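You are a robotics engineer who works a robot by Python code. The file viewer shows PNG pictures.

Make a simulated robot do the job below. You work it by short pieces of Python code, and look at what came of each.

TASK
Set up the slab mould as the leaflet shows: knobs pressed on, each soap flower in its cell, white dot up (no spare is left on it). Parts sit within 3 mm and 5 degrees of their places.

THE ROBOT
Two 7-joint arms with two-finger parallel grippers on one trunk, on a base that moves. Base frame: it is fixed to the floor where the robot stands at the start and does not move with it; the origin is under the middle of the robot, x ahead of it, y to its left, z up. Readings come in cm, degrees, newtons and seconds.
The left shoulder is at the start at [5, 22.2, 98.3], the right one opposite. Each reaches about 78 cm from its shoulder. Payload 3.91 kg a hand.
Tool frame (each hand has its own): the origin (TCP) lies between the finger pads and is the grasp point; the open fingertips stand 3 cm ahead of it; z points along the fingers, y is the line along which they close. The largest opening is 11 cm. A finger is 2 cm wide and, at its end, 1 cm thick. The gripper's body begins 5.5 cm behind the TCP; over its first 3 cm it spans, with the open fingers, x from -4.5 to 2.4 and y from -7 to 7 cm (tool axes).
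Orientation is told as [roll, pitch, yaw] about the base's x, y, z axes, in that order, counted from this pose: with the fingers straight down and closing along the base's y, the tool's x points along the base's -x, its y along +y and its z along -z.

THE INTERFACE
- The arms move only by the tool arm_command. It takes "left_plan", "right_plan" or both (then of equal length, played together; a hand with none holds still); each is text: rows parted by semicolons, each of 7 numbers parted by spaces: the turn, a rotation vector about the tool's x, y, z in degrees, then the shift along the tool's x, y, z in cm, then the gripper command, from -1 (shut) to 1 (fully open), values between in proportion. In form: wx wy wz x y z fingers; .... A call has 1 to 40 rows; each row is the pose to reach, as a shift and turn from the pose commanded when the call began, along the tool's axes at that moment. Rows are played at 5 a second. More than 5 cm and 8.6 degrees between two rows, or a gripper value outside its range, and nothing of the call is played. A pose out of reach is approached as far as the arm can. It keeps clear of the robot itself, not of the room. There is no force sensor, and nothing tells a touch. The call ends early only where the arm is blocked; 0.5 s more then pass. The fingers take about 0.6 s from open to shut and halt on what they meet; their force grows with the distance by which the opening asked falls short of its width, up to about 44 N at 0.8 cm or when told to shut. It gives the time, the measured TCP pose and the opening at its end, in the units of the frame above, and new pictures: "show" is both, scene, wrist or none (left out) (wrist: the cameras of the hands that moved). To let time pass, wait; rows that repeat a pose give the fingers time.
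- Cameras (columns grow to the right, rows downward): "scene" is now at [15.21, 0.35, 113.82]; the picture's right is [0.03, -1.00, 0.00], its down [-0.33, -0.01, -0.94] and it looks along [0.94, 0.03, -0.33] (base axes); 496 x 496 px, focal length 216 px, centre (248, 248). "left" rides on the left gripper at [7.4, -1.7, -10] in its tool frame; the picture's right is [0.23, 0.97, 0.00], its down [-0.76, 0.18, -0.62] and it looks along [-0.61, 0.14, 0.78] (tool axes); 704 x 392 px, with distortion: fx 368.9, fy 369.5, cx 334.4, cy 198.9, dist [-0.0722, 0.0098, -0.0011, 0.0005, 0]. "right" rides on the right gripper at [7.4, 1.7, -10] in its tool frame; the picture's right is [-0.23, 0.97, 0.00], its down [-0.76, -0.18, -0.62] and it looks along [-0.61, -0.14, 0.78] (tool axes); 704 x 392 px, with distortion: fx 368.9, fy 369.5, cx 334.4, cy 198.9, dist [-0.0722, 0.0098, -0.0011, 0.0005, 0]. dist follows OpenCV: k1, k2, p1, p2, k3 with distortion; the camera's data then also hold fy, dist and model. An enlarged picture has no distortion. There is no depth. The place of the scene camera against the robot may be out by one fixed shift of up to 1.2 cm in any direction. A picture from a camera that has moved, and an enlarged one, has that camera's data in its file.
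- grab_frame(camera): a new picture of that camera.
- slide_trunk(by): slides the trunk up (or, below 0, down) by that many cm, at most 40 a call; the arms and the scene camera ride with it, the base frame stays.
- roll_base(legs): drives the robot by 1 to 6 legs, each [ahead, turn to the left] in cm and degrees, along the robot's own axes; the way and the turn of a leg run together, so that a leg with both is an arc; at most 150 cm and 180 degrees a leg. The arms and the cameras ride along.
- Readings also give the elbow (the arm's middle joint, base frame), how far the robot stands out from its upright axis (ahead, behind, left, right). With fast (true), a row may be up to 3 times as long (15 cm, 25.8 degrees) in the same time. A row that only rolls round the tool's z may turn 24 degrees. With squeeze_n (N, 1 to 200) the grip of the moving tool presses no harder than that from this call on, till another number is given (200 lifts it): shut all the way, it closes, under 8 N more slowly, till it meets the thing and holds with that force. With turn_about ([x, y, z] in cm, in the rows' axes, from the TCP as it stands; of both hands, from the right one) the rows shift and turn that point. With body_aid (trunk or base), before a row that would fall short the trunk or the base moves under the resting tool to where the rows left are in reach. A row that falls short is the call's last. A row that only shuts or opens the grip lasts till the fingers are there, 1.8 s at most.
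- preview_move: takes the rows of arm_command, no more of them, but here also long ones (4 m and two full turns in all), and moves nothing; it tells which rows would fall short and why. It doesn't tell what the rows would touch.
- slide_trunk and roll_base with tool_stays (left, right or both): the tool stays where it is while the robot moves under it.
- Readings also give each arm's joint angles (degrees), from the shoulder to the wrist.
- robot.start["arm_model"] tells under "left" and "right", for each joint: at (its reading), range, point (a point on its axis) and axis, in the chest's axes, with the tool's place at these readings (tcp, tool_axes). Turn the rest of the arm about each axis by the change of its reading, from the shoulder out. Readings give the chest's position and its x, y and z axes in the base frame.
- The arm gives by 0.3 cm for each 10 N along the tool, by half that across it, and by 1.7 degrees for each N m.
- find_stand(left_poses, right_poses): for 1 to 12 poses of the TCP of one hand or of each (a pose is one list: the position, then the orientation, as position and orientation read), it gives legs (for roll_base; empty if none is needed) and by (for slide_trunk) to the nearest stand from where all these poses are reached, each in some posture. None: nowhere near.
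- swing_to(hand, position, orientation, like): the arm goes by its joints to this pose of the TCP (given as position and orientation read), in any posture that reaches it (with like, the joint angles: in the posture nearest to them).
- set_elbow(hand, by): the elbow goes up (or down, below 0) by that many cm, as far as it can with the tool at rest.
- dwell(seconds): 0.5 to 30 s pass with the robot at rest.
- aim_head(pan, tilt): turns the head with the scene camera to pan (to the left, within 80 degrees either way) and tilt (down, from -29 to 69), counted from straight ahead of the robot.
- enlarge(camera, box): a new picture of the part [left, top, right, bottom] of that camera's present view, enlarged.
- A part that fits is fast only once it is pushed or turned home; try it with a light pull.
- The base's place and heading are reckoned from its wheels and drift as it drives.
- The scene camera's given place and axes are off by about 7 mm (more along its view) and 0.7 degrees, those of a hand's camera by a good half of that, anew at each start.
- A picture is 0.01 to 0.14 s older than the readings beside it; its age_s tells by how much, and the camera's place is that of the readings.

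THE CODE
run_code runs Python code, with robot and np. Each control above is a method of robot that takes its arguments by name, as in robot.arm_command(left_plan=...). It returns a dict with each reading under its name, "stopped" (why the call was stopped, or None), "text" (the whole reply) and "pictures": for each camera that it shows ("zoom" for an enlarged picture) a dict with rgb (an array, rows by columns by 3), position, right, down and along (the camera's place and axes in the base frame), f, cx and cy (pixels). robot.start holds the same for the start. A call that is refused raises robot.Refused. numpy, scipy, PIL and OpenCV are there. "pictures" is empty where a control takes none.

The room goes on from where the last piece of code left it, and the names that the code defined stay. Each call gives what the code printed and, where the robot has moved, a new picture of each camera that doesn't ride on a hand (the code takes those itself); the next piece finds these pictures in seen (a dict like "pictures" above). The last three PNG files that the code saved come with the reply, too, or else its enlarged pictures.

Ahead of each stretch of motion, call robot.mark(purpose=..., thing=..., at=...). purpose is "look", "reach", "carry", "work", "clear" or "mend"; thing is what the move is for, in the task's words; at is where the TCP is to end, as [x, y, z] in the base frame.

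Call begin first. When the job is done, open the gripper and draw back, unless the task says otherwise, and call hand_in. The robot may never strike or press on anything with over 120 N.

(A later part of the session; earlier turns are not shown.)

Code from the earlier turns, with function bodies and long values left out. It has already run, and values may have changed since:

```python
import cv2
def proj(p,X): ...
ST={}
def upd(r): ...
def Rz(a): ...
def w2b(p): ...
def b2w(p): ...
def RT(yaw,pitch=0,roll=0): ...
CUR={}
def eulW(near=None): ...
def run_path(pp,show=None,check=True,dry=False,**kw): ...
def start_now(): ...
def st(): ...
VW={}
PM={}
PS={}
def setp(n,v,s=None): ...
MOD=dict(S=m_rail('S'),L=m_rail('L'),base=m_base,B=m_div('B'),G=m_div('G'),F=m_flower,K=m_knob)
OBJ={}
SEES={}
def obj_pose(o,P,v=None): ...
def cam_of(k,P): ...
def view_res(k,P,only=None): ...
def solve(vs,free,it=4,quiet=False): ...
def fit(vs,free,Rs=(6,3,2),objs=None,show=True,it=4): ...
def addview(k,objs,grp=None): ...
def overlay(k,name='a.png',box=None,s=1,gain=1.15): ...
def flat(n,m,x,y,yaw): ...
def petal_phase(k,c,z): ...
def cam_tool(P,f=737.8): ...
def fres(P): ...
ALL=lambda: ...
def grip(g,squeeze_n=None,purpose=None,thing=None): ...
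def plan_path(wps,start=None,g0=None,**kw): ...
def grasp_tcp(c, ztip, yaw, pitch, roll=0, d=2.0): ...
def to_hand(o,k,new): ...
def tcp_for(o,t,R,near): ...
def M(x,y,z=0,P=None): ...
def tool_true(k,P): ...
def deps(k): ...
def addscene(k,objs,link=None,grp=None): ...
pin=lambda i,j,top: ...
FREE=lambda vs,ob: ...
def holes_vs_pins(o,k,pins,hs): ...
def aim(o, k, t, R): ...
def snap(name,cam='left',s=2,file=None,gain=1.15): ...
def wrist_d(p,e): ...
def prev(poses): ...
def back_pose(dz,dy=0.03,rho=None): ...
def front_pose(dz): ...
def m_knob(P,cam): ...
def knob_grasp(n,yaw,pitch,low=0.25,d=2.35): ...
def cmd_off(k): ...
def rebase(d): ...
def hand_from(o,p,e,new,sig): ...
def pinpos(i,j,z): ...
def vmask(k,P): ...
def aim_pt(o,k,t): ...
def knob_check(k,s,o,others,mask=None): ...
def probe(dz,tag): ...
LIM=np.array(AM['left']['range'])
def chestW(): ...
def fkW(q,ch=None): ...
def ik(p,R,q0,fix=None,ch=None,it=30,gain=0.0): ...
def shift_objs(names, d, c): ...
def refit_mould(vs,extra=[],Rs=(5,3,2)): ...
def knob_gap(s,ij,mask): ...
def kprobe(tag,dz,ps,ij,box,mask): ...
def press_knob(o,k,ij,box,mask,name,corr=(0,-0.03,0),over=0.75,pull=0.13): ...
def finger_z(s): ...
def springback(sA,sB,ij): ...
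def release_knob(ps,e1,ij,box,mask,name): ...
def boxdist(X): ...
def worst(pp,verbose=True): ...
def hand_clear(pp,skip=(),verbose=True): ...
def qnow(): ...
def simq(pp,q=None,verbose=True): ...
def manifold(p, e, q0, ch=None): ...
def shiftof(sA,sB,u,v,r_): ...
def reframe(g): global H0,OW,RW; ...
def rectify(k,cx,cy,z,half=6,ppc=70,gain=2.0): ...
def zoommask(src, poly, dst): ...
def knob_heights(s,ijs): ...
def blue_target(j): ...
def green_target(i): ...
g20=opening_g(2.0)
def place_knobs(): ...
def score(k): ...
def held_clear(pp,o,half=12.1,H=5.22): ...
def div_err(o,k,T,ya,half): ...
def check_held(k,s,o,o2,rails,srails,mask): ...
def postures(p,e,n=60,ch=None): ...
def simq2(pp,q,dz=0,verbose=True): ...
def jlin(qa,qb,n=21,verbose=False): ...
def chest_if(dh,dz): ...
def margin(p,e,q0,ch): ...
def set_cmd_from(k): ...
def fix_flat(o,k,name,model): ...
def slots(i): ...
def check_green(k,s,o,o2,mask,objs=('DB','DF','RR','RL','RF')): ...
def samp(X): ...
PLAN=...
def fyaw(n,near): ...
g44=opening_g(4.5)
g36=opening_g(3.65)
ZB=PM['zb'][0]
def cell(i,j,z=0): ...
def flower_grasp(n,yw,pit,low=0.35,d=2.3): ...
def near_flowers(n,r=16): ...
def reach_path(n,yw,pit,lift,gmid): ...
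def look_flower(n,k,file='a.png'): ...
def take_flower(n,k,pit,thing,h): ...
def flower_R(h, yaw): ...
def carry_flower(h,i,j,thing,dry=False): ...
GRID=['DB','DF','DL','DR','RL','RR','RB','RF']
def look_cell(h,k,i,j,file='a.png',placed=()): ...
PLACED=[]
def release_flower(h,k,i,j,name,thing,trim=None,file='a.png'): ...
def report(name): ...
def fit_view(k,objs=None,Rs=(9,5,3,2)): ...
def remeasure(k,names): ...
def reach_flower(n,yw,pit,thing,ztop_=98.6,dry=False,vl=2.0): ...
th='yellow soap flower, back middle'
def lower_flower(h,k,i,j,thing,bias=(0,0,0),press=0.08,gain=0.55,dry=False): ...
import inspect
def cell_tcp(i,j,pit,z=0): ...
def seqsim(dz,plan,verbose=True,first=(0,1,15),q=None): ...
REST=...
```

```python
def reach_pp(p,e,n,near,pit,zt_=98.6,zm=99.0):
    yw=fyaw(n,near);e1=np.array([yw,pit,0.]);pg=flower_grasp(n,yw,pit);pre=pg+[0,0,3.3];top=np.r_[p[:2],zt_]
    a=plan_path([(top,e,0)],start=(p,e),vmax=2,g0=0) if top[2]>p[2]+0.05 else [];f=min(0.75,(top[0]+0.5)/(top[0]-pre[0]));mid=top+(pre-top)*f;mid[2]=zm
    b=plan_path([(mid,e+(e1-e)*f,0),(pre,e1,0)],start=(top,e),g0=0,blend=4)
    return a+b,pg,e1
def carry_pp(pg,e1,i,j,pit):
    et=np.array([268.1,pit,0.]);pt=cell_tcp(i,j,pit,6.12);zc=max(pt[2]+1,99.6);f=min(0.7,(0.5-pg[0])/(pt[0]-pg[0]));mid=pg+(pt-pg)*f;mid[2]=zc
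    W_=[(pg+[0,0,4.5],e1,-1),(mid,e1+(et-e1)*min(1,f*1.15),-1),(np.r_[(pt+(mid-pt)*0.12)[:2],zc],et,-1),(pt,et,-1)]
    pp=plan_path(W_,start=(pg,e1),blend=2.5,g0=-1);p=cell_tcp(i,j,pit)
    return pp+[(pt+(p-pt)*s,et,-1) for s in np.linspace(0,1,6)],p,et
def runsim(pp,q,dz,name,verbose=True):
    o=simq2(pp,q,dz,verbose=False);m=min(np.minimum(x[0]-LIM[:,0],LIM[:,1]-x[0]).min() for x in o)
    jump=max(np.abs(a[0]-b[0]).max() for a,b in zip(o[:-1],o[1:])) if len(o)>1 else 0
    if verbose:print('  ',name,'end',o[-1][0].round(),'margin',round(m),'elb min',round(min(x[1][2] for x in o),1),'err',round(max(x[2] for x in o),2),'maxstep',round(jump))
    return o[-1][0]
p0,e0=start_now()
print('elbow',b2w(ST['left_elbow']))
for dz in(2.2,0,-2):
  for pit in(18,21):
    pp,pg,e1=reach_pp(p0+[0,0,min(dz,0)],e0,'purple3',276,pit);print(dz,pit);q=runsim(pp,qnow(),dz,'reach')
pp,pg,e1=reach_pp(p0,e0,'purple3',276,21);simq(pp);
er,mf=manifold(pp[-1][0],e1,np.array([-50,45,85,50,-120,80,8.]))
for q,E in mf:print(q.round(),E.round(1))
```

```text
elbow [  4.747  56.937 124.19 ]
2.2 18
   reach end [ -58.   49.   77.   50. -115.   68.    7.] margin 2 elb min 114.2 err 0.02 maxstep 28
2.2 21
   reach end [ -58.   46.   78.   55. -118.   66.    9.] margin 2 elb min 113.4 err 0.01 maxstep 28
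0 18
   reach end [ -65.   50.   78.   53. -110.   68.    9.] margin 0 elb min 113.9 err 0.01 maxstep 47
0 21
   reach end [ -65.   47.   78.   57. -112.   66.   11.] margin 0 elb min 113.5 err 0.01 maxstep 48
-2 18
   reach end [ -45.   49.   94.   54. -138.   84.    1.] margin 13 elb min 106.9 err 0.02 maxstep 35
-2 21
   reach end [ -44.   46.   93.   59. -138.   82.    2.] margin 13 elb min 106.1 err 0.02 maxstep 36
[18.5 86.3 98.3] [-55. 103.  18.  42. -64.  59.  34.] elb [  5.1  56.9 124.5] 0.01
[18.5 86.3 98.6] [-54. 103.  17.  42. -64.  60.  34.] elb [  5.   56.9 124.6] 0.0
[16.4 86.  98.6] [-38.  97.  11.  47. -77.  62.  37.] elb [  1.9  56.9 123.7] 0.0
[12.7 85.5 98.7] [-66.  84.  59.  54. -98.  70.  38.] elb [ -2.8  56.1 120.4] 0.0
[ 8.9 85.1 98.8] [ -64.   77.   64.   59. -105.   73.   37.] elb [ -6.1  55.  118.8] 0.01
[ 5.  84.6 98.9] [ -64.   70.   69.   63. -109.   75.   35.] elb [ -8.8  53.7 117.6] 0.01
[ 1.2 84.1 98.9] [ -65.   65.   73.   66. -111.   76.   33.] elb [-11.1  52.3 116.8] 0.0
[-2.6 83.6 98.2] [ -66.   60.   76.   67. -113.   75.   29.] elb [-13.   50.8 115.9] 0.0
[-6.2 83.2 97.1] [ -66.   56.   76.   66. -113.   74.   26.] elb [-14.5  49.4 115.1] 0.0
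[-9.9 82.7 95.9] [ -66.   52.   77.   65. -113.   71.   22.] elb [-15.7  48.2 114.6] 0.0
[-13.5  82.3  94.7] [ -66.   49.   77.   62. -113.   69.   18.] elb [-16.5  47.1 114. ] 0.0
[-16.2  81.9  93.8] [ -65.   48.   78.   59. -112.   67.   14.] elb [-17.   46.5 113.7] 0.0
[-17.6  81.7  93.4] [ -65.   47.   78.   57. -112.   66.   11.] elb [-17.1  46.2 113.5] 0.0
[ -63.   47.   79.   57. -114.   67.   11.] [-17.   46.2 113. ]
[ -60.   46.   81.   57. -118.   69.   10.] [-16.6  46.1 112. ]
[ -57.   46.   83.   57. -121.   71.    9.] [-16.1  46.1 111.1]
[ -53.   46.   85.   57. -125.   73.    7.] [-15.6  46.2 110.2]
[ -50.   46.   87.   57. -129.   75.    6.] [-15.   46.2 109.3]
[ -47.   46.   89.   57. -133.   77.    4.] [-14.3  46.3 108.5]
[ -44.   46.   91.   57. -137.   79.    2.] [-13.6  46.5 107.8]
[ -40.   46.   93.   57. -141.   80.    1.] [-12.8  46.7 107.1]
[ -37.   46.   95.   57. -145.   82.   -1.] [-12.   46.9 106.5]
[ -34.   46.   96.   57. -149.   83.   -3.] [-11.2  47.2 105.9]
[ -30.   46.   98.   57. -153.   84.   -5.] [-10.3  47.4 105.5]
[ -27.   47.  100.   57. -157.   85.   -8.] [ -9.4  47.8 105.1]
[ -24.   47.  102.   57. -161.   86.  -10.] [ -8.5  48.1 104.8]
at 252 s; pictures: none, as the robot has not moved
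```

```python
def rest(q,dz,plan,pg,e1):
    for k,(n,i,j,near,pit) in enumerate(plan):
        if k>0:
            pp,pg,e1=reach_pp(p,e,n,near,pit);q=runsim(pp+[(pg,e1,0)],q,dz,'reach '+n)
        pp,p,e=carry_pp(pg,e1,i,j,pit);q=runsim(pp,q,dz,f'carry {i},{j}')
REST=[('purple3',1,1,276,21)]+REST[1:]
pp,pg,e1=reach_pp(p0,e0,'purple3',276,21)
for dz in(0,):
  for q0 in([-65,47,78,57,-112,66,11],[-47,46,89,57,-133,77,4],[-34,46,96,57,-149,83,-3]):
    print(dz,q0);q=simq2([(pg,e1,0)],np.array(q0,float),dz,verbose=False)[-1][0];rest(q,dz,REST,pg,e1)
```

```text
0 [-65, 47, 78, 57, -112, 66, 11]
   carry 1,1 end [-66. 112.   5.  43. -45.  47.  48.] margin 0 elb min 113.1 err 6.82 maxstep 38
   reach orange1 end [  60.  118. -146.   57.  -14.   38.   20.] margin 0 elb min 123.9 err 6.72 maxstep 18
   carry -1,0 end [ -9. 105. -49.  65. -49.  42.  32.] margin 7 elb min 127.7 err 0.01 maxstep 10
   reach purple2 end [  52.  147. -147.  101.  -58.   18.   62.] margin 0 elb min 128.5 err 2.88 maxstep 24
   carry 0,0 end [-53. 119. -25.  60. -17.  38.  24.] margin 0 elb min 128.5 err 2.31 maxstep 36
   reach pink2 end [  53.  126. -145.   73.   -2.   28.  -11.] margin 2 elb min 129.3 err 0.01 maxstep 9
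   carry 1,0 end [-66. 122.  -5.  50. -26.  44.  35.] margin 0 elb min 126.3 err 0.87 maxstep 14
   reach yellow1 end [  67.  147. -147.   74.  -44.   34.   57.] margin 0 elb min 126.4 err 0.09 maxstep 17
   carry -1,-1 end [  7. 112. -64.  87. -63.  34.  49.] margin 0 elb min 131.3 err 0.0 maxstep 7
   reach pink3 end [  13.  125. -121.  126.  -62.  -20.   31.] margin 6 elb min 132.0 err 0.02 maxstep 10
   carry 0,-1 end [-10. 107. -37.  82. -72.  43.  61.] margin 4 elb min 128.8 err 0.01 maxstep 12
   reach orange2 end [  40.  119. -119.   79.  -36.   28.   44.] margin 19 elb min 129.7 err 0.01 maxstep 9
   carry 1,-1 end [-47. 112.  -1.  73. -65.  45.  63.] margin 18 elb min 127.9 err 0.01 maxstep 12
0 [-47, 46, 89, 57, -133, 77, 4]
   carry 1,1 end [-66. 112.   5.  43. -45.  47.  48.] margin 0 elb min 108.3 err 6.82 maxstep 71
   reach orange1 end [  60.  118. -146.   57.  -14.   38.   20.] margin 0 elb min 123.9 err 6.72 maxstep 18
   carry -1,0 end [ -9. 105. -49.  65. -49.  42.  32.] margin 7 elb min 127.7 err 0.01 maxstep 10
   reach purple2 end [  52.  147. -147.  101.  -58.   18.   62.] margin 0 elb min 128.5 err 2.88 maxstep 24
   carry 0,0 end [-53. 119. -25.  60. -17.  38.  24.] margin 0 elb min 128.5 err 2.31 maxstep 36
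   reach pink2 end [  53.  126. -145.   73.   -2.   28.  -11.] margin 2 elb min 129.3 err 0.01 maxstep 9
   carry 1,0 end [-66. 122.  -5.  50. -26.  44.  35.] margin 0 elb min 126.3 err 0.87 maxstep 14
   reach yellow1 end [  67.  147. -147.   74.  -44.   34.   57.] margin 0 elb min 126.4 err 0.09 maxstep 17
   carry -1,-1 end [  7. 112. -64.  87. -63.  34.  49.] margin 0 elb min 131.3 err 0.0 maxstep 7
   reach pink3 end [  13.  125. -121.  126.  -62.  -20.   31.] margin 6 elb min 132.0 err 0.02 maxstep 10
   carry 0,-1 end [-10. 107. -37.  82. -72.  43.  61.] margin 4 elb min 128.8 err 0.01 maxstep 12
   reach orange2 end [  40.  119. -119.   79.  -36.   28.   44.] margin 19 elb min 129.7 err 0.01 maxstep 9
   carry 1,-1 end [-47. 112.  -1.  73. -65.  45.  63.] margin 18 elb min 127.9 err 0.01 maxstep 12
0 [-34, 46, 96, 57, -149, 83, -3]
   carry 1,1 end [  44.   57.   -4.   31. -151.   72.   33.] margin 13 elb min 105.6 err 0.02 maxstep 18
   reach orange1 end [ -43.   38.  101.   57. -148.   90.   28.] margin 11 elb min 105.2 err 0.02 maxstep 18
   carry -1,0 end [ -18.   59.   45.   65. -132.   89.   31.] margin 9 elb min 105.8 err 0.02 maxstep 8
   reach purple2 end [ -46.   -6.  110.  100. -140.  100.   40.] margin 1 elb min 101.5 err 0.01 maxstep 8
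   carry 0,0 end [  -8.   75.   10.   60. -111.   77.   45.] margin 1 elb min 101.6 err 0.02 maxstep 13
   reach pink2 end [ -52.   23.   97.   73. -133.   89.   16.] margin 10 elb min 105.5 err 0.01 maxstep 13
   carry 1,0 end [  31.   66.  -17.   48. -123.   81.   45.] margin 8 elb min 105.9 err 0.02 maxstep 41
   reach yellow1 end [ -58.   10.  102.   74. -134.   91.   58.] margin 5 elb min 106.1 err 0.02 maxstep 62
   carry -1,-1 end [ -45.   57.   53.   87. -120.   85.   48.] margin 5 elb min 107.2 err 0.02 maxstep 7
   reach pink3 end [ -60.   -3.   77.  126. -126.   87.   19.] margin 4 elb min 106.5 err 0.01 maxstep 8
   carry 0,-1 end [ -40.   72.   36.   82. -112.   77.   59.] margin 4 elb min 107.3 err 0.0 maxstep 8
   reach orange2 end [ -52.   34.   80.   79. -131.   90.   51.] margin 12 elb min 106.9 err 0.01 maxstep 7
   carry 1,-1 end [-55. 100.  23.  73. -84.  57.  67.] margin 11 elb min 107.7 err 0.01 maxstep 10
at 252 s; pictures: none, as the robot has not moved
```

```python
print(b2w(ST['right_position']),ST['right_orientation'],b2w(ST['right_elbow']),ST['chest axes'],ST['trunk travel left (down, up)'])
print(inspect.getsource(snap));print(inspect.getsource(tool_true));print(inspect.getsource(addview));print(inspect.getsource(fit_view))
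overlay('F2b','a.png')
```

```text
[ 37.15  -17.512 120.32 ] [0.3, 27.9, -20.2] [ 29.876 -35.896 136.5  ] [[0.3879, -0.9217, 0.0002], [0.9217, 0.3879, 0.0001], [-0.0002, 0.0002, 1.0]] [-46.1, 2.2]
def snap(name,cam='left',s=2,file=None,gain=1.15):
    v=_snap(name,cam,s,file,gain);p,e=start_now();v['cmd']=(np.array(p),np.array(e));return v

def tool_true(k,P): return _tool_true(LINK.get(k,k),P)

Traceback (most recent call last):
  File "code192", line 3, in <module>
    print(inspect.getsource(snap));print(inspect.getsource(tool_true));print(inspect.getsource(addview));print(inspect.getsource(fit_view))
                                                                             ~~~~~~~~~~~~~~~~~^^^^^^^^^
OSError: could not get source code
at 252 s; pictures: none, as the robot has not moved
```

```python
th='yellow soap flower, back middle'
pc,ec=start_now();pr0=eulW()[0].copy()
robot.mark(purpose='carry',thing=th,at=[round(float(v),2) for v in w2b(pc-[0,0,6.28])])
r=upd(robot.slide_trunk(by=-5.4));print(r['text']);st();dzr=eulW()[0]-pr0;print('read shift',dzr)
CUR['cmd']=(pc+[0,0,dzr[2]],RT(*ec));CUR['cmde']=np.array(ec)
look_cell('hF2','F2c0',0,1,placed=PLACED)
```

```text
clock: 253.1
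left_position: [114.4, -34.68, 92.67]
left_orientation: [-0.1, 15.1, -171.2]
left_opening: 3.24
left_joint angles: [-54.9, 102.7, 17.7, 42.5, -64.7, 58.8, 34.5]
left_elbow: [83.19, -26.73, 118.97]
right_position: [16.16, -72.13, 114.78]
right_orientation: [0.3, 27.9, -20.2]
right_opening: 10.98
right_joint angles: [145.2, 53.2, -122.8, 120.1, -51.4, 115.4, -168.9]
right_elbow: [-3.4, -68.71, 131.84]
trunk travel left (down, up): [-40.7, 7.6]
robot x, y, heading: [31.26, -35.61, -67.1]
stands out: [39.4, 29.3, 83.7, 52.1]
chest position: [31.33, -35.53, 116.52]
chest axes: [[0.3879, -0.9217, 0.0], [0.9217, 0.3879, 0.0001], [-0.0001, 0.0, 1.0]]
head pan, tilt: [80.0, 17.9]
t 253.1 TCP [18.605 86.183 92.67 ] ypr [268.178  15.1    -0.1  ] open 3.24 q [-54.9, 102.7, 17.7, 42.5, -64.7, 58.8, 34.5] elb [  5.039  56.973 118.97 ] chest [  4.129   4.38  116.52 ] base [31.26, -35.61, -67.1]
read shift [ 0.096  0.023 -5.32 ]
F2c0 dv [ 0.016  0.098  0.025  0.059 -0.073  0.142]
in-hand change [-0.012 -0.004  0.012  0.031  0.142 -0.171] | flower - cell [-0.05  -0.014  0.836] phase err 0.3 tilt [-0.2  0.3] cmd off [-0.039 -0.038 -0.04 ]
F2c0 hF2:39/0.22 DB:62/0.74 DL:26/0.45 DR:19/0.32 RL:20/0.28 RR:32/0.14 RB:79/0.41 C_pink_BL:46/1.32
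at 253 s; pictures: scene, a.png
```

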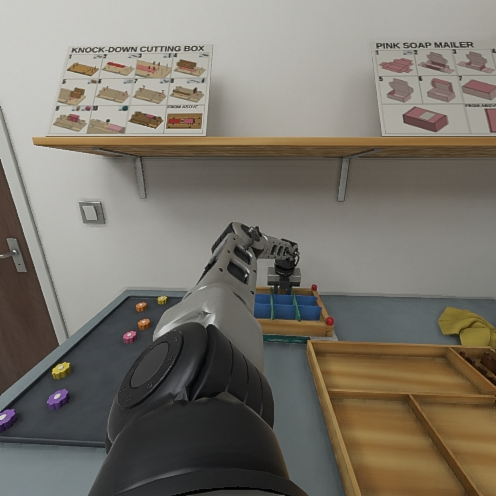

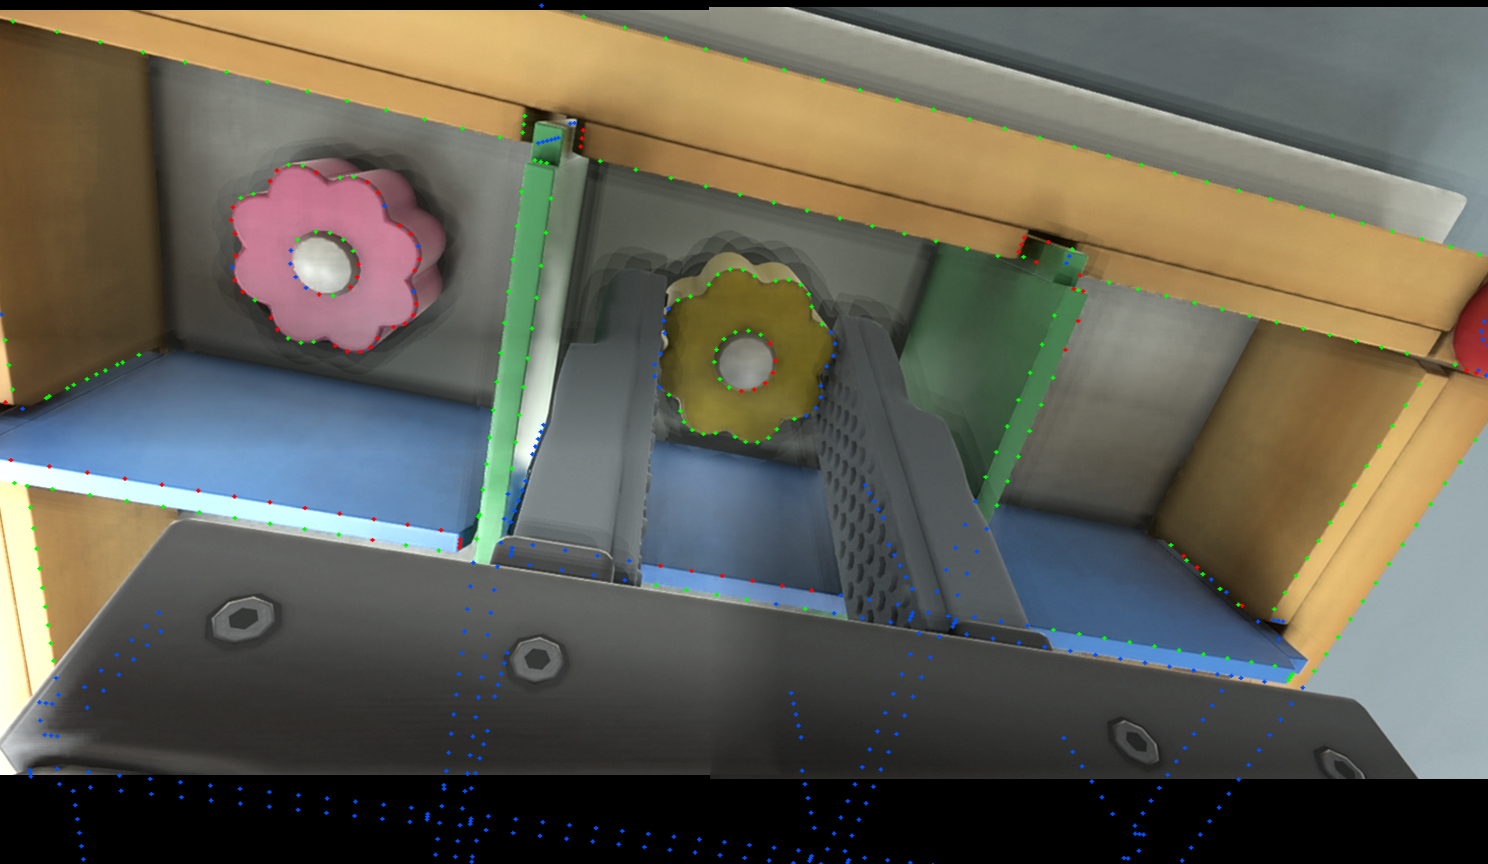

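```python
p0,e0=start_now();pp=[(p0+[0.015,0,-z],e0,-1) for z in(0.4,0.75,0.90)]
simq(pp);r=run_path(pp);print(r['stopped']);st()
look_cell('hF2','F2c',0,1,placed=PLACED)
```

```text
[18.5 86.3 92.2] [-59. 104.  19.  41. -62.  58.  33.] elb [  5.5  56.9 118.8] 0.0
[18.5 86.3 91.8] [-60. 104.  19.  40. -61.  57.  33.] elb [  5.6  56.9 118.7] 0.0
[18.5 86.3 91.7] [-61. 104.  20.  40. -60.  57.  33.] elb [  5.7  56.9 118.7] 0.0
None
t 254.0 TCP [18.567 86.14  91.87 ] ypr [268.178  15.2    -0.1  ] open 3.24 q [-58.1, 103.1, 18.4, 41.8, -62.6, 57.3, 33.9] elb [  5.119  56.643 118.9  ] chest [  4.125   4.36  116.53 ] base [31.26, -35.61, -67.1]
F2c dv [-0.064  0.053 -0.045  0.199 -0.034  0.11 ]
in-hand change [ 0.002  0.002 -0.024  0.273  0.241 -0.089] | flower - cell [-0.056  0.008  0.029] phase err 0.3 tilt [-0.  -0.1] cmd off [-0.057 -0.024  0.076]
F2c hF2:38/0.34 DB:18/0.42 DL:27/0.55 DR:19/0.43 RL:12/0.25 RR:29/0.12 RB:74/0.42 C_pink_BL:52/1.15
at 254 s; pictures: scene, a.png
```

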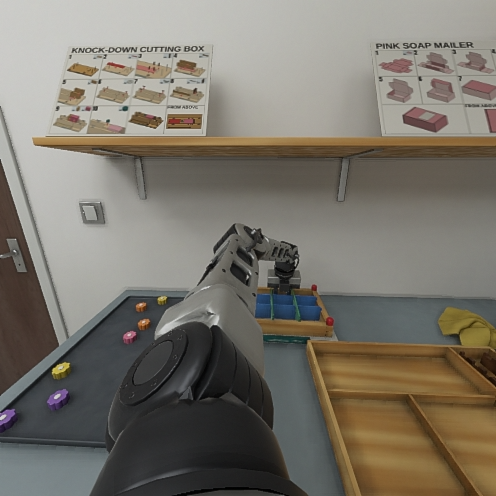

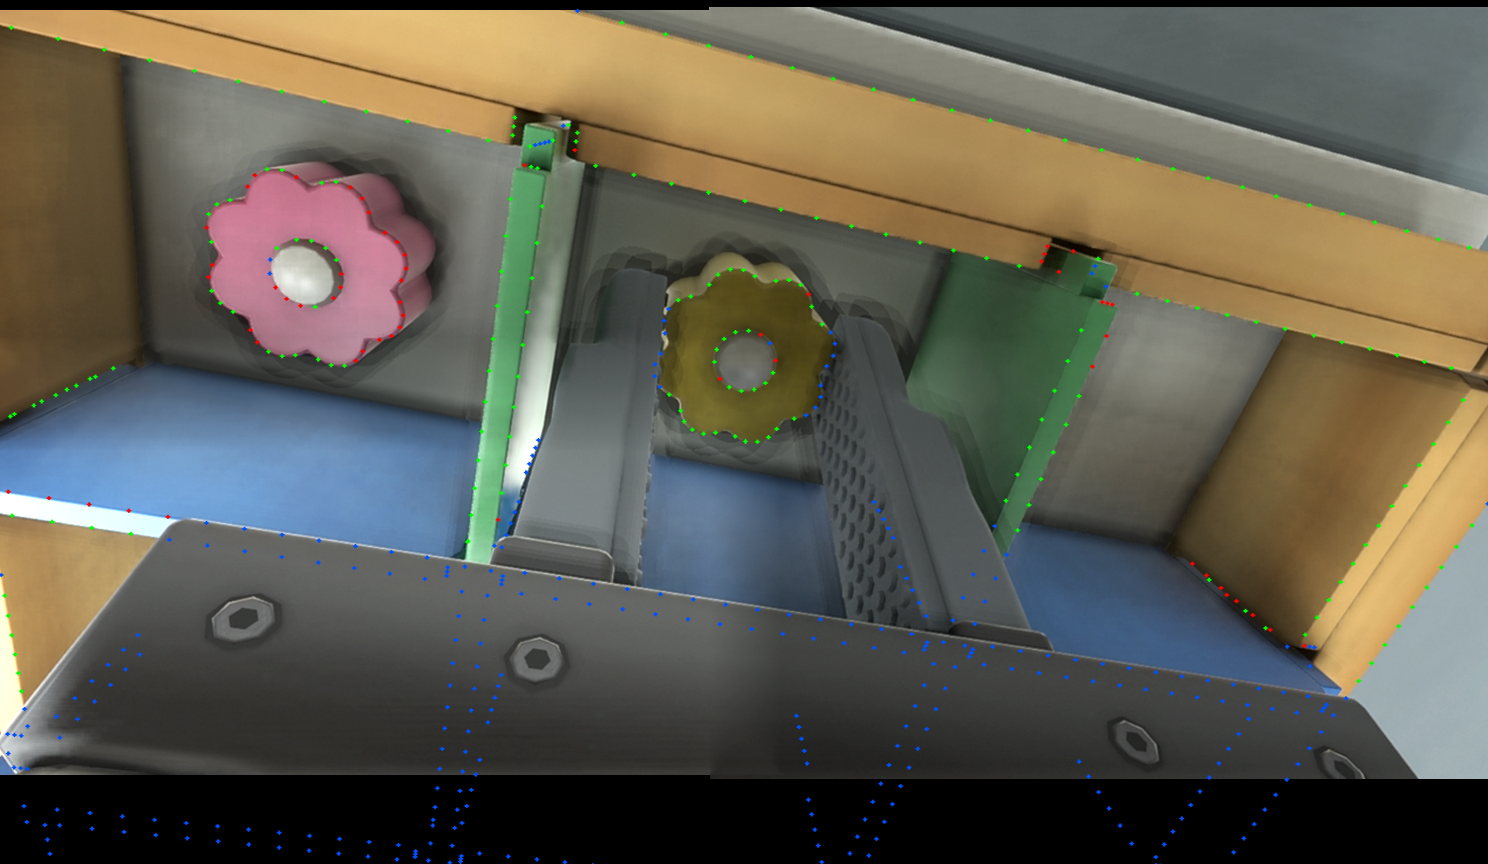

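```python
release_flower('hF2','F2d',0,1,'C_yellow_BM',th)
```

```text
t 255.6 TCP [18.413 86.24  91.65 ] ypr [268.178  15.2    -0.2  ] open 3.61 q [-58.2, 103.1, 18.4, 41.9, -62.5, 57.2, 34.0] elb [  5.119  56.643 118.9  ] chest [  4.131   4.39  116.53 ] base [31.26, -35.61, -67.1]
F2d dv [-0.096 -0.003  0.121  0.229  0.026  0.14 ]
C_yellow_BM (0, 1) offset cm [-0.046 -0.01 ] turn 0.2
F2d C_yellow_BM:48/0.51 DB:16/0.30 DL:6/0.76 DR:19/0.37 RL:10/0.36 RR:29/0.44 RB:69/0.37 C_pink_BL:53/0.65
at 256 s; pictures: scene, a.png
```

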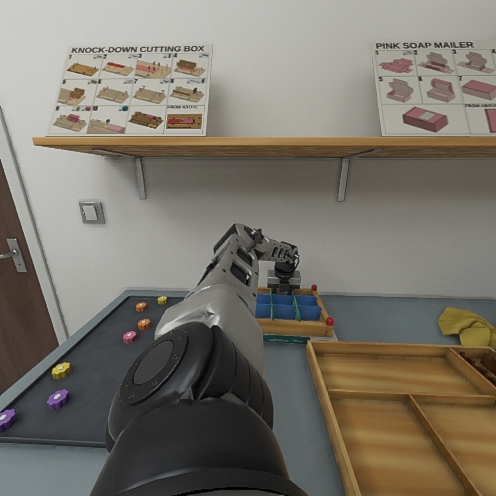

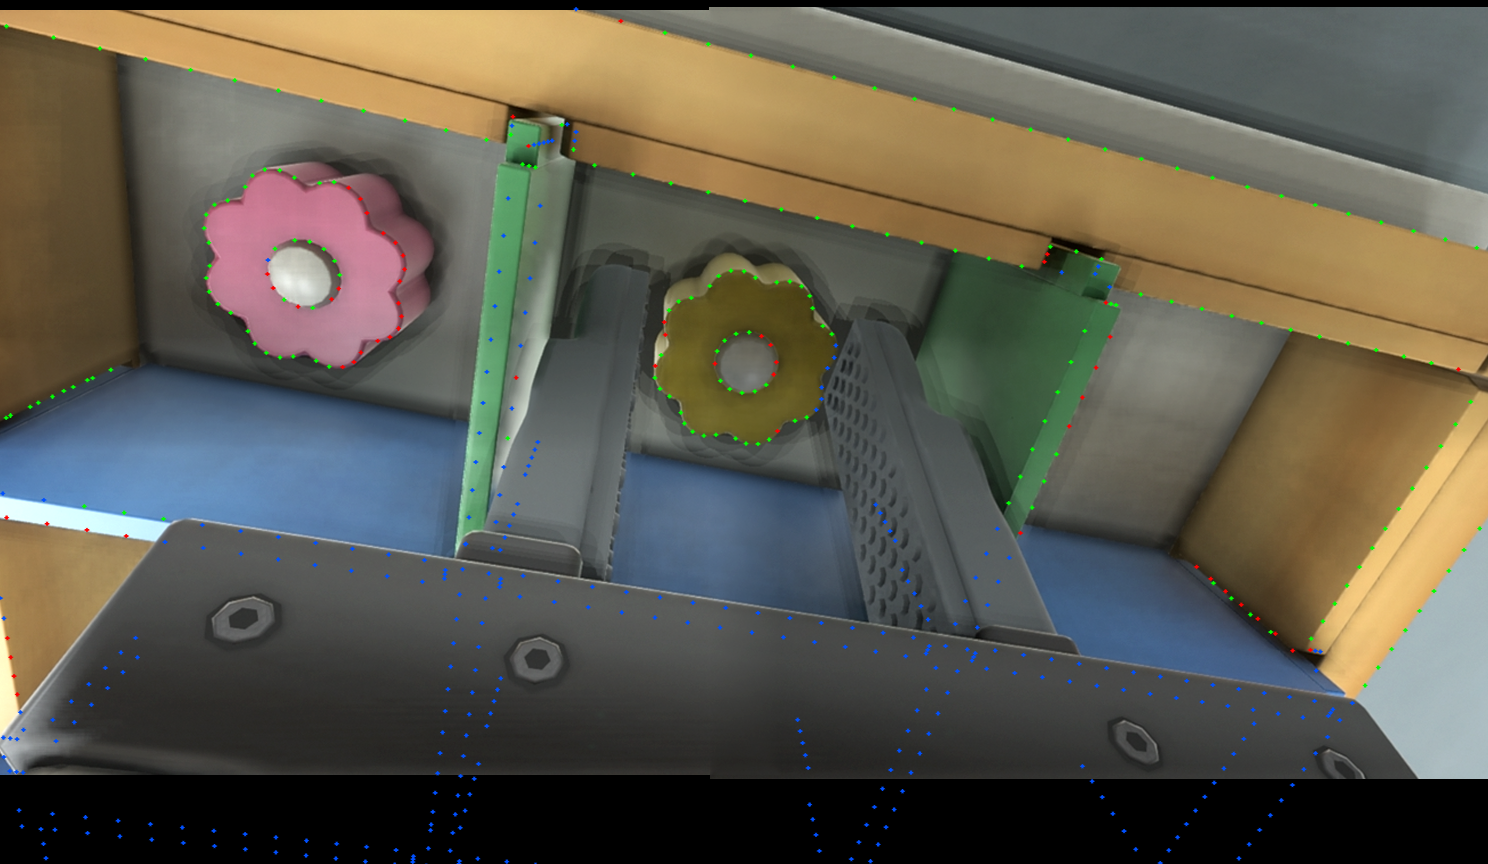

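```python
for n in('DL','DR','DB','DF'):print(n,OBJ[n],PM[n],PS.get(n))
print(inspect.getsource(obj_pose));
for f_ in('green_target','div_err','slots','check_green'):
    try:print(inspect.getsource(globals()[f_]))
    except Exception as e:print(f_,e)
```

```text
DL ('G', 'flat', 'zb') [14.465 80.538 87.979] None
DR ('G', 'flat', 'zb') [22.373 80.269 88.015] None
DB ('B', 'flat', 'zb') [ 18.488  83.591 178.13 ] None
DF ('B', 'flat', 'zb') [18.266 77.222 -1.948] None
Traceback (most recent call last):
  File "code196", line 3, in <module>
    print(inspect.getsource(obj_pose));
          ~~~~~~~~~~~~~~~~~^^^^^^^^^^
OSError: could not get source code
at 256 s; pictures: none, as the robot has not moved
```

```python
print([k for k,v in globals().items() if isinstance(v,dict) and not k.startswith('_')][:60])
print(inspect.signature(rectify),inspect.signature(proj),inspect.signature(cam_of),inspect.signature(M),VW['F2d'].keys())
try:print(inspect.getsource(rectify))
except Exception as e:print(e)
print(Rz(PM['base'][2]).T@(np.r_[PM['DL'][:2],ZB]-M(0,0,0)),Rz(PM['base'][2]).T@(np.r_[PM['DR'][:2],ZB]-M(0,0,0)))
```

```text
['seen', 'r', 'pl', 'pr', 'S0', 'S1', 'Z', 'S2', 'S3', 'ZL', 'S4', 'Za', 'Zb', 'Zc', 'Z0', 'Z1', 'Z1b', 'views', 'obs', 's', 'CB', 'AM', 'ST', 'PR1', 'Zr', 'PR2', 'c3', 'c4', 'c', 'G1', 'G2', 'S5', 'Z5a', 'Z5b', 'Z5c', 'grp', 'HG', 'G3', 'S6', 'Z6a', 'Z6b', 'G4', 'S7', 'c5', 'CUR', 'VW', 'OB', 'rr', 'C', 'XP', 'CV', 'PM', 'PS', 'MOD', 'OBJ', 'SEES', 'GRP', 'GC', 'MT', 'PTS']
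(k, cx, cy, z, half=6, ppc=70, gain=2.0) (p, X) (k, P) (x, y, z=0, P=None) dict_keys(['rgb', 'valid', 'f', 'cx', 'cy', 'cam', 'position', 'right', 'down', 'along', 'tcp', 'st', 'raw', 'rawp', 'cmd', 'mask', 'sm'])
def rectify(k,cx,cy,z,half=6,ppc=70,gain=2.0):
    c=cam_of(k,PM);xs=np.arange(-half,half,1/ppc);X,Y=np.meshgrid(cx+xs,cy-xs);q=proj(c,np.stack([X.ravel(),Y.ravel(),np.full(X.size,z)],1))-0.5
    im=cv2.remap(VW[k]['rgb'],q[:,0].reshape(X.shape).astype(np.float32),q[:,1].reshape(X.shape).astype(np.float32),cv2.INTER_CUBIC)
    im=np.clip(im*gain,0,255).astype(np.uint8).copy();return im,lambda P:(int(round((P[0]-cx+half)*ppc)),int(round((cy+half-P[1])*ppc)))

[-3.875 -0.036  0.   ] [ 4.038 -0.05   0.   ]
at 256 s; pictures: none, as the robot has not moved
```

```python
from PIL import Image
print(MOD['G'] if 'G' in MOD else MOD.keys())
ims=[]
for k in('F2c','F2d'):
    c0=M(0,7,0);im,tp=rectify(k,c0[0],c0[1],93.5,half=6,ppc=70,gain=1.1)
    for x in(-3.945,3.945):
        for dx in(-0.15,0.15):cv2.line(im,tp(M(x+dx,3,0)),tp(M(x+dx,10.5,0)),(255,0,0),1)
    ims.append(im)
Image.fromarray(np.hstack(ims)).save('a.png')
```

```text
<function m_div.<locals>.f at 0x7fc6d3f71da0>
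at 256 s; pictures: a.png
```

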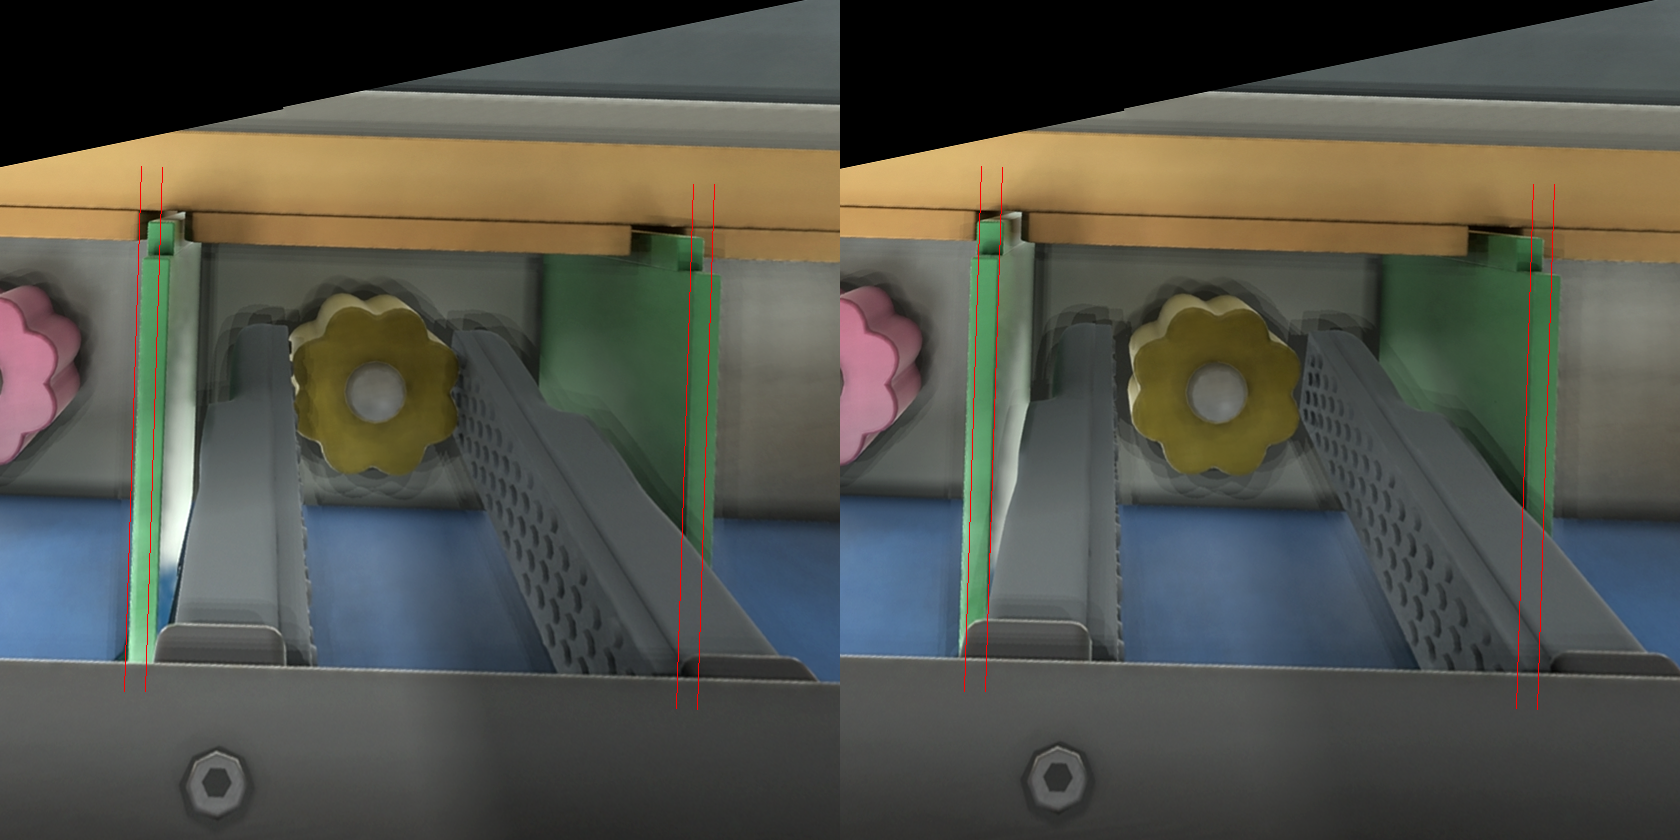

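```python
for k in VW:
    if k.startswith('F1') or k.startswith('F2'):print(k,VW[k]['st']['clock'],VW[k]['st']['left_opening'])
print(g36,g44,g20)
a=robot.enlarge(camera='left',box=[190,150,330,300])['pictures']['zoom']['rgb'];b=robot.enlarge(camera='left',box=[410,150,570,340])['pictures']['zoom']['rgb']
print(a.shape,b.shape)
Image.fromarray(np.clip(a*1.3,0,255).astype(np.uint8)).save('a.png');Image.fromarray(np.clip(b*1.6,0,255).astype(np.uint8)).save('b.png')
```

```text
F1a 232.7 4.5
F1g 234.6 3.26
F1b 238.3 3.24
F1c 240.0 3.24
F1d 241.5 3.61
F2a 245.8 4.54
F2b 251.9 3.24
F2c0 253.1 3.24
F2c 254.0 3.24
F2d 255.6 3.61
-0.3363636363636364 -0.18181818181818177 -0.6363636363636364
(390, 704, 3) (390, 704, 3)
at 256 s; pictures: a.png, b.png
```

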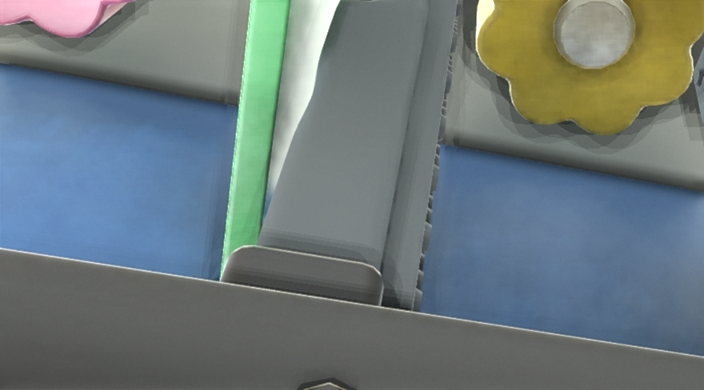

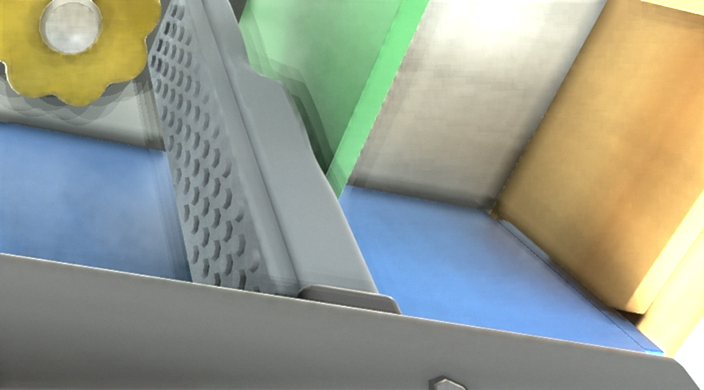

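```python
p0,e0=start_now();print(p0,e0)
for dz in(6.9,):
  for pit in(21,19):
    print('dz',dz,'pit',pit)
    pp,pg,e1=reach_pp(p0+[0,0,dz],e0,'purple3',276,pit,zt_=p0[2]+dz,zm=98.7);q=runsim(pp+[(pg,e1,0)],qnow(),dz,'reach')
    ch=chest_if(0,dz);er,mf=manifold(pg,e1,q,ch)
    for q1 in(-40,-30):
        qq,E=min(mf,key=lambda m:abs(m[0][0]-q1));print(' start',qq.round(),E.round(1),'from',fkW(q,ch)[2][3].round(1));rest(qq,dz,[('purple3',1,1,276,pit)]+REST[1:],pg,e1)
```

```text
[18.541 86.251 91.688] [268.146  15.      0.   ]
dz 6.9 pit 21
   reach end [ -52.   46.   75.   51. -121.   64.    7.] margin 10 elb min 111.3 err 0.02 maxstep 28
 start [ -40.   45.   85.   51. -137.   71.    1.] [-12.8  46.4 108.3] from [-15.   46.4 111.3]
   carry 1,1 end [  46.   58.  -18.   26. -140.   67.   35.] margin 23 elb min 108.9 err 0.02 maxstep 27
   reach orange1 end [ -49.   37.   93.   55. -138.   84.   33.] margin 14 elb min 108.6 err 0.01 maxstep 28
   carry -1,0 end [ -26.   63.   40.   64. -122.   81.   35.] margin 14 elb min 109.2 err 0.02 maxstep 7
   reach purple2 end [ -51.   -8.  102.   98. -134.   92.   45.] margin 8 elb min 105.2 err 0.02 maxstep 8
   carry 0,0 end [  -6.   74.    5.   58. -110.   74.   45.] margin 5 elb min 105.4 err 0.02 maxstep 14
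   reach pink2 end [ -54.   23.   93.   71. -130.   85.   17.] margin 10 elb min 107.7 err 0.02 maxstep 15
   carry 1,0 end [-66. 116.   7.  52. -42.  45.  44.] margin 0 elb min 108.2 err 12.03 maxstep 44
   reach yellow1 end [  71.  147. -147.   72.  -49.   35.   60.] margin 0 elb min 126.6 err 3.76 maxstep 18
   carry -1,-1 end [ 13. 108. -68.  86. -69.  35.  52.] margin 0 elb min 131.0 err 0.0 maxstep 7
   reach pink3 end [   5.  119. -116.  124.  -62.  -26.   35.] margin 9 elb min 131.8 err 0.02 maxstep 15
   carry 0,-1 end [  0. 100. -42.  81. -80.  47.  63.] margin 7 elb min 127.6 err 0.02 maxstep 14
   reach orange2 end [  44.  117. -122.   78.  -38.   27.   45.] margin 22 elb min 128.4 err 0.02 maxstep 9
   carry 1,-1 end [-54. 107.  10.  72. -72.  48.  65.] margin 12 elb min 127.2 err 0.02 maxstep 17
 start [ -31.   45.   92.   51. -148.   75.   -5.] [-10.5  46.9 106.6] from [-15.   46.4 111.3]
   carry 1,1 end [  45.   55.   -1.   26. -154.   69.   32.] margin 10 elb min 106.8 err 0.01 maxstep 16
   reach orange1 end [ -43.   37.   99.   55. -148.   88.   28.] margin 10 elb min 106.4 err 0.01 maxstep 17
   carry -1,0 end [ -16.   58.   44.   64. -134.   87.   30.] margin 11 elb min 107.0 err 0.02 maxstep 8
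   reach purple2 end [ -43.   -6.  111.   98. -143.   98.   38.] margin 2 elb min 102.0 err 0.01 maxstep 8
   carry 0,0 end [  -1.   66.   16.   58. -124.   81.   41.] margin 1 elb min 101.9 err 0.02 maxstep 13
   reach pink2 end [ -50.   23.   96.   71. -134.   87.   15.] margin 12 elb min 106.6 err 0.02 maxstep 14
   carry 1,0 end [  31.   64.  -15.   46. -126.   80.   44.] margin 9 elb min 106.8 err 0.02 maxstep 29
   reach yellow1 end [ -55.   10.  103.   72. -137.   90.   56.] margin 5 elb min 106.1 err 0.02 maxstep 34
   carry -1,-1 end [ -38.   54.   50.   86. -125.   86.   45.] margin 8 elb min 107.2 err 0.02 maxstep 7
   reach pink3 end [ -58.   -4.   76.  124. -129.   86.   17.] margin 6 elb min 107.0 err 0.01 maxstep 8
   carry 0,-1 end [ -29.   67.   30.   81. -118.   81.   57.] margin 6 elb min 107.7 err 0.02 maxstep 8
   reach orange2 end [ -48.   33.   79.   78. -134.   89.   49.] margin 13 elb min 107.2 err 0.01 maxstep 8
   carry 1,-1 end [-55. 106.  13.  72. -75.  49.  65.] margin 11 elb min 107.9 err 0.02 maxstep 20
dz 6.9 pit 19
   reach end [ -54.   49.   74.   48. -117.   65.    6.] margin 8 elb min 112.1 err 0.02 maxstep 29
 start [ -39.   47.   86.   48. -138.   73.   -1.] [-12.1  47.2 108.7] from [-14.7  47.2 112.1]
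   carry 1,1 end [  54.   56.  -17.   17. -144.   66.   30.] margin 15 elb min 109.2 err 0.01 maxstep 26
   reach orange1 end [ -50.   37.   92.   55. -137.   84.   33.] margin 14 elb min 108.8 err 0.01 maxstep 29
   carry -1,0 end [ -27.   64.   40.   64. -121.   80.   36.] margin 13 elb min 109.3 err 0.02 maxstep 7
   reach purple2 end [ -52.   -8.  102.   98. -134.   92.   45.] margin 9 elb min 105.4 err 0.02 maxstep 8
   carry 0,0 end [  -6.   75.    4.   58. -109.   73.   45.] margin 6 elb min 105.5 err 0.02 maxstep 14
   reach pink2 end [ -54.   23.   93.   71. -130.   85.   17.] margin 10 elb min 107.7 err 0.02 maxstep 14
   carry 1,0 end [-66. 116.   7.  52. -42.  45.  44.] margin 0 elb min 108.3 err 12.02 maxstep 29
   reach yellow1 end [  71.  147. -147.   72.  -49.   35.   60.] margin 0 elb min 126.6 err 3.75 maxstep 18
   carry -1,-1 end [ 13. 108. -68.  86. -69.  35.  52.] margin 0 elb min 131.0 err 0.0 maxstep 7
   reach pink3 end [   5.  119. -116.  124.  -62.  -26.   35.] margin 9 elb min 131.8 err 0.02 maxstep 15
   carry 0,-1 end [  0. 100. -42.  81. -80.  47.  63.] margin 7 elb min 127.6 err 0.02 maxstep 14
   reach orange2 end [  44.  117. -122.   78.  -38.   27.   45.] margin 22 elb min 128.4 err 0.02 maxstep 9
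   carry 1,-1 end [-54. 107.  10.  72. -72.  48.  65.] margin 12 elb min 127.2 err 0.02 maxstep 17
 start [ -30.   47.   93.   48. -150.   76.   -6.] [-10.   47.7 107.2] from [-14.7  47.2 112.1]
   carry 1,1 end [  53.   54.   -3.   17. -157.   67.   28.] margin 7 elb min 107.1 err 0.02 maxstep 16
   reach orange1 end [ -42.   37.  100.   55. -149.   88.   28.] margin 8 elb min 106.2 err 0.01 maxstep 17
   carry -1,0 end [ -14.   57.   45.   64. -136.   88.   30.] margin 10 elb min 106.7 err 0.02 maxstep 8
   reach purple2 end [ -42.   -5.  112.   98. -144.   99.   37.] margin 1 elb min 101.5 err 0.01 maxstep 8
   carry 0,0 end [  -1.   66.   17.   58. -125.   82.   41.] margin 0 elb min 101.6 err 0.02 maxstep 13
   reach pink2 end [ -50.   23.   96.   71. -135.   87.   15.] margin 11 elb min 106.5 err 0.02 maxstep 14
   carry 1,0 end [  31.   64.  -14.   46. -126.   80.   44.] margin 9 elb min 106.7 err 0.02 maxstep 28
   reach yellow1 end [ -55.   10.  103.   72. -137.   90.   56.] margin 5 elb min 106.1 err 0.02 maxstep 34
   carry -1,-1 end [ -38.   54.   50.   86. -125.   86.   45.] margin 8 elb min 107.2 err 0.02 maxstep 7
   reach pink3 end [ -58.   -4.   76.  124. -129.   86.   17.] margin 6 elb min 107.0 err 0.01 maxstep 8
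   carry 0,-1 end [ -29.   67.   30.   81. -118.   81.   57.] margin 6 elb min 107.7 err 0.02 maxstep 8
   reach orange2 end [ -48.   33.   79.   78. -134.   89.   49.] margin 13 elb min 107.2 err 0.01 maxstep 8
   carry 1,-1 end [-55. 106.  13.  72. -75.  49.  65.] margin 11 elb min 107.9 err 0.02 maxstep 20
at 256 s; pictures: none, as the robot has not moved
```

```python
pc,ec=start_now();z0=ST['chest position'][2]
robot.mark(purpose='clear',thing=th,at=[round(float(v),2) for v in w2b(pc+[0,0,6.9])])
r=upd(robot.slide_trunk(by=6.9));st();dzz=ST['chest position'][2]-z0;print(dzz)
CUR['cmd']=(pc+[0,0,dzz],RT(*ec));CUR['cmde']=np.array(ec)
k='F2e';snap(k);addview(k,GRID+PLACED);PS['dv'+k]=PS['dvB2f'];SEES[k]=[o for o in GRID+PLACED if o!='DL'];fit_view(k);SEES[k]=GRID+PLACED
remeasure(k,['DL'] and PLACED);print(cmd_off(k));overlay(k,'a.png')
```

```text
t 257.0 TCP [18.586 86.136 98.63 ] ypr [268.178  15.1    -0.2  ] open 3.61 q [-58.4, 103.2, 18.5, 41.8, -62.4, 57.2, 33.9] elb [  5.248  56.843 125.64 ] chest [  4.118   4.433 123.24 ] base [31.26, -35.61, -67.1]
6.709999999999994
F2e dv [-0.029  0.101  0.102  0.074  0.025  0.155]
F2e dv [-0.016  0.103  0.101  0.089  0.056  0.12 ]
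C_pink_BL (-1, 1) offset cm [ 0.1   -0.039] turn 0.1
C_yellow_BM (0, 1) offset cm [-0.013  0.001] turn 0.2
[ 0.009 -0.027  0.08 ]
F2e C_pink_BL:53/0.44 C_yellow_BM:51/0.44 DB:72/0.60 DL:5/0.18 DR:25/0.33 RL:65/0.30 RR:54/0.32 RB:93/0.66
at 257 s; pictures: scene, a.png
```

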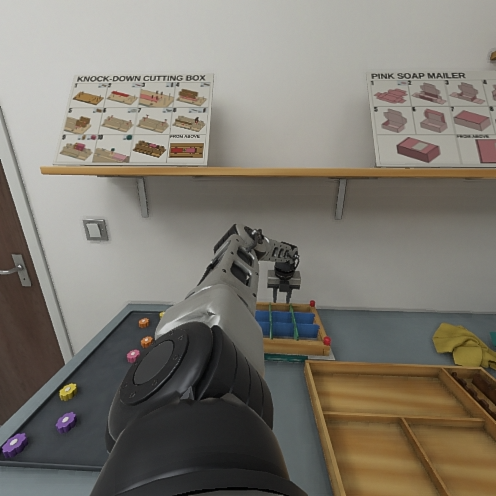

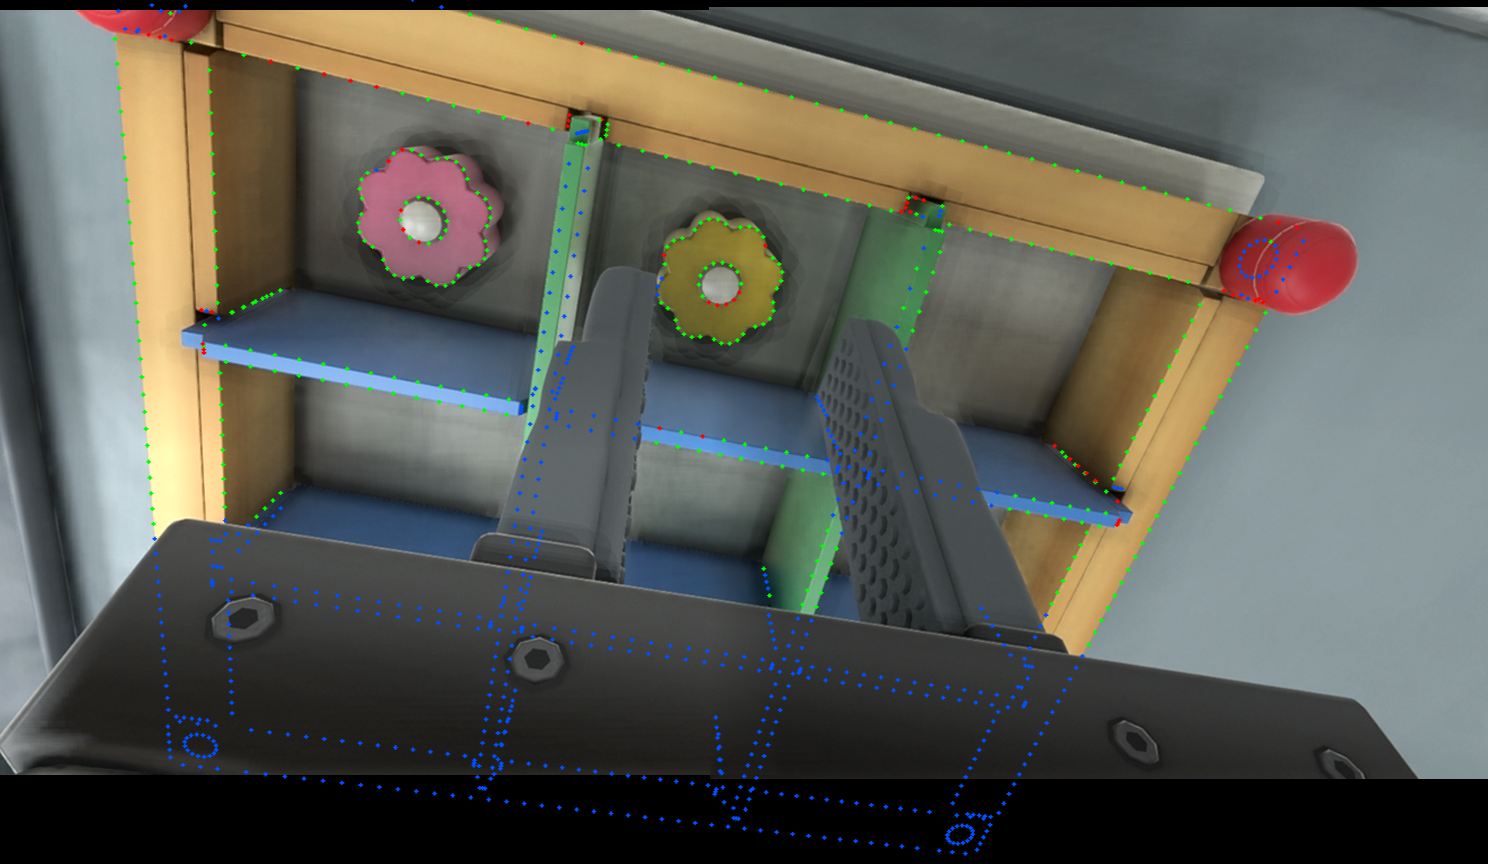

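```python
def refit_div(k,names=('DL','DR')):
    keep=list(SEES[k]);SEES[k]=list(names);old={n:PM[n].copy() for n in names}
    for n in names: PS.pop(n,None);setp(n,old[n],[.15,.01,.1])
    fit([k],list(names),Rs=(10,6,3,2),show=False);SEES[k]=keep
    for n in names: PS.pop(n,None);print(n,(Rz(PM['base'][2]).T@(np.r_[PM[n][:2],ZB]-M(0,0,0)))[:2].round(2),'moved',(PM[n]-old[n]).round(2))
refit_div('F2e')
th='purple soap flower, back right';n='purple3';yw=fyaw(n,276);print(yw)
p0,e0=start_now();pp,pg,e1=reach_pp(p0,e0,n,276,20,zt_=p0[2],zm=98.7)
pp=[(p,e,g44) for p,e,g in pp];simq(pp);hand_clear(pp,skip=('tray',));print(run_path(pp+[(pg,e1,g44)],dry=True))
print({m:PM[m].round(1) for m in near_flowers(n)})
```

```text
DL [-3.99 -0.04] moved [-0.12  0.    0.01]
DR [ 4.04 -0.04] moved [0.   0.01 0.05]
276.2148581484856
[16.4 86.  98.4] [-46.  98.  14.  46. -72.  59.  36.] elb [  2.6  56.9 125. ] 0.0
[12.7 85.5 98.5] [-47.  83.  41.  53. -99.  69.  38.] elb [ -2.5  56.1 120.7] 0.0
[ 8.9 85.1 98.6] [ -45.   74.   52.   58. -112.   76.   36.] elb [ -5.6  54.8 117.7] 0.0
[ 5.1 84.6 98.6] [ -48.   68.   61.   62. -117.   78.   33.] elb [ -8.   53.4 116.1] 0.0
[ 1.2 84.1 98.6] [ -50.   63.   68.   64. -120.   80.   30.] elb [-10.1  52.  115. ] 0.01
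[-2.5 83.7 98. ] [ -52.   58.   72.   65. -121.   79.   26.] elb [-11.8  50.6 114.2] 0.0
[-6.2 83.2 96.9] [ -54.   54.   75.   64. -122.   77.   23.] elb [-13.2  49.3 113.5] 0.0
[-9.9 82.7 95.8] [ -55.   51.   77.   63. -122.   75.   18.] elb [-14.3  48.2 113. ] 0.0
[-13.5  82.3  94.7] [ -56.   49.   79.   60. -121.   73.   14.] elb [-15.1  47.2 112.6] 0.0
[-16.2  82.   93.8] [ -56.   47.   80.   56. -121.   71.   10.] elb [-15.6  46.7 112.5] 0.0
[-17.6  81.8  93.4] [ -56.   47.   80.   54. -120.   70.    8.] elb [-15.7  46.5 112.4] 0.0
hand body clearance (3.8, 'wall', 0)
every row is in reach
{'orange1': array([-26.8,  73. ,  22.3]), 'orange2': array([-15.2,  72.5,  16.9]), 'orange3': array([-32.8,  82.7,  -1.6]), 'yellow3': array([-27. ,  87.6, -13. ]), 'purple3': array([-17.7,  82.6, -16.3])}
at 257 s; pictures: scene
```

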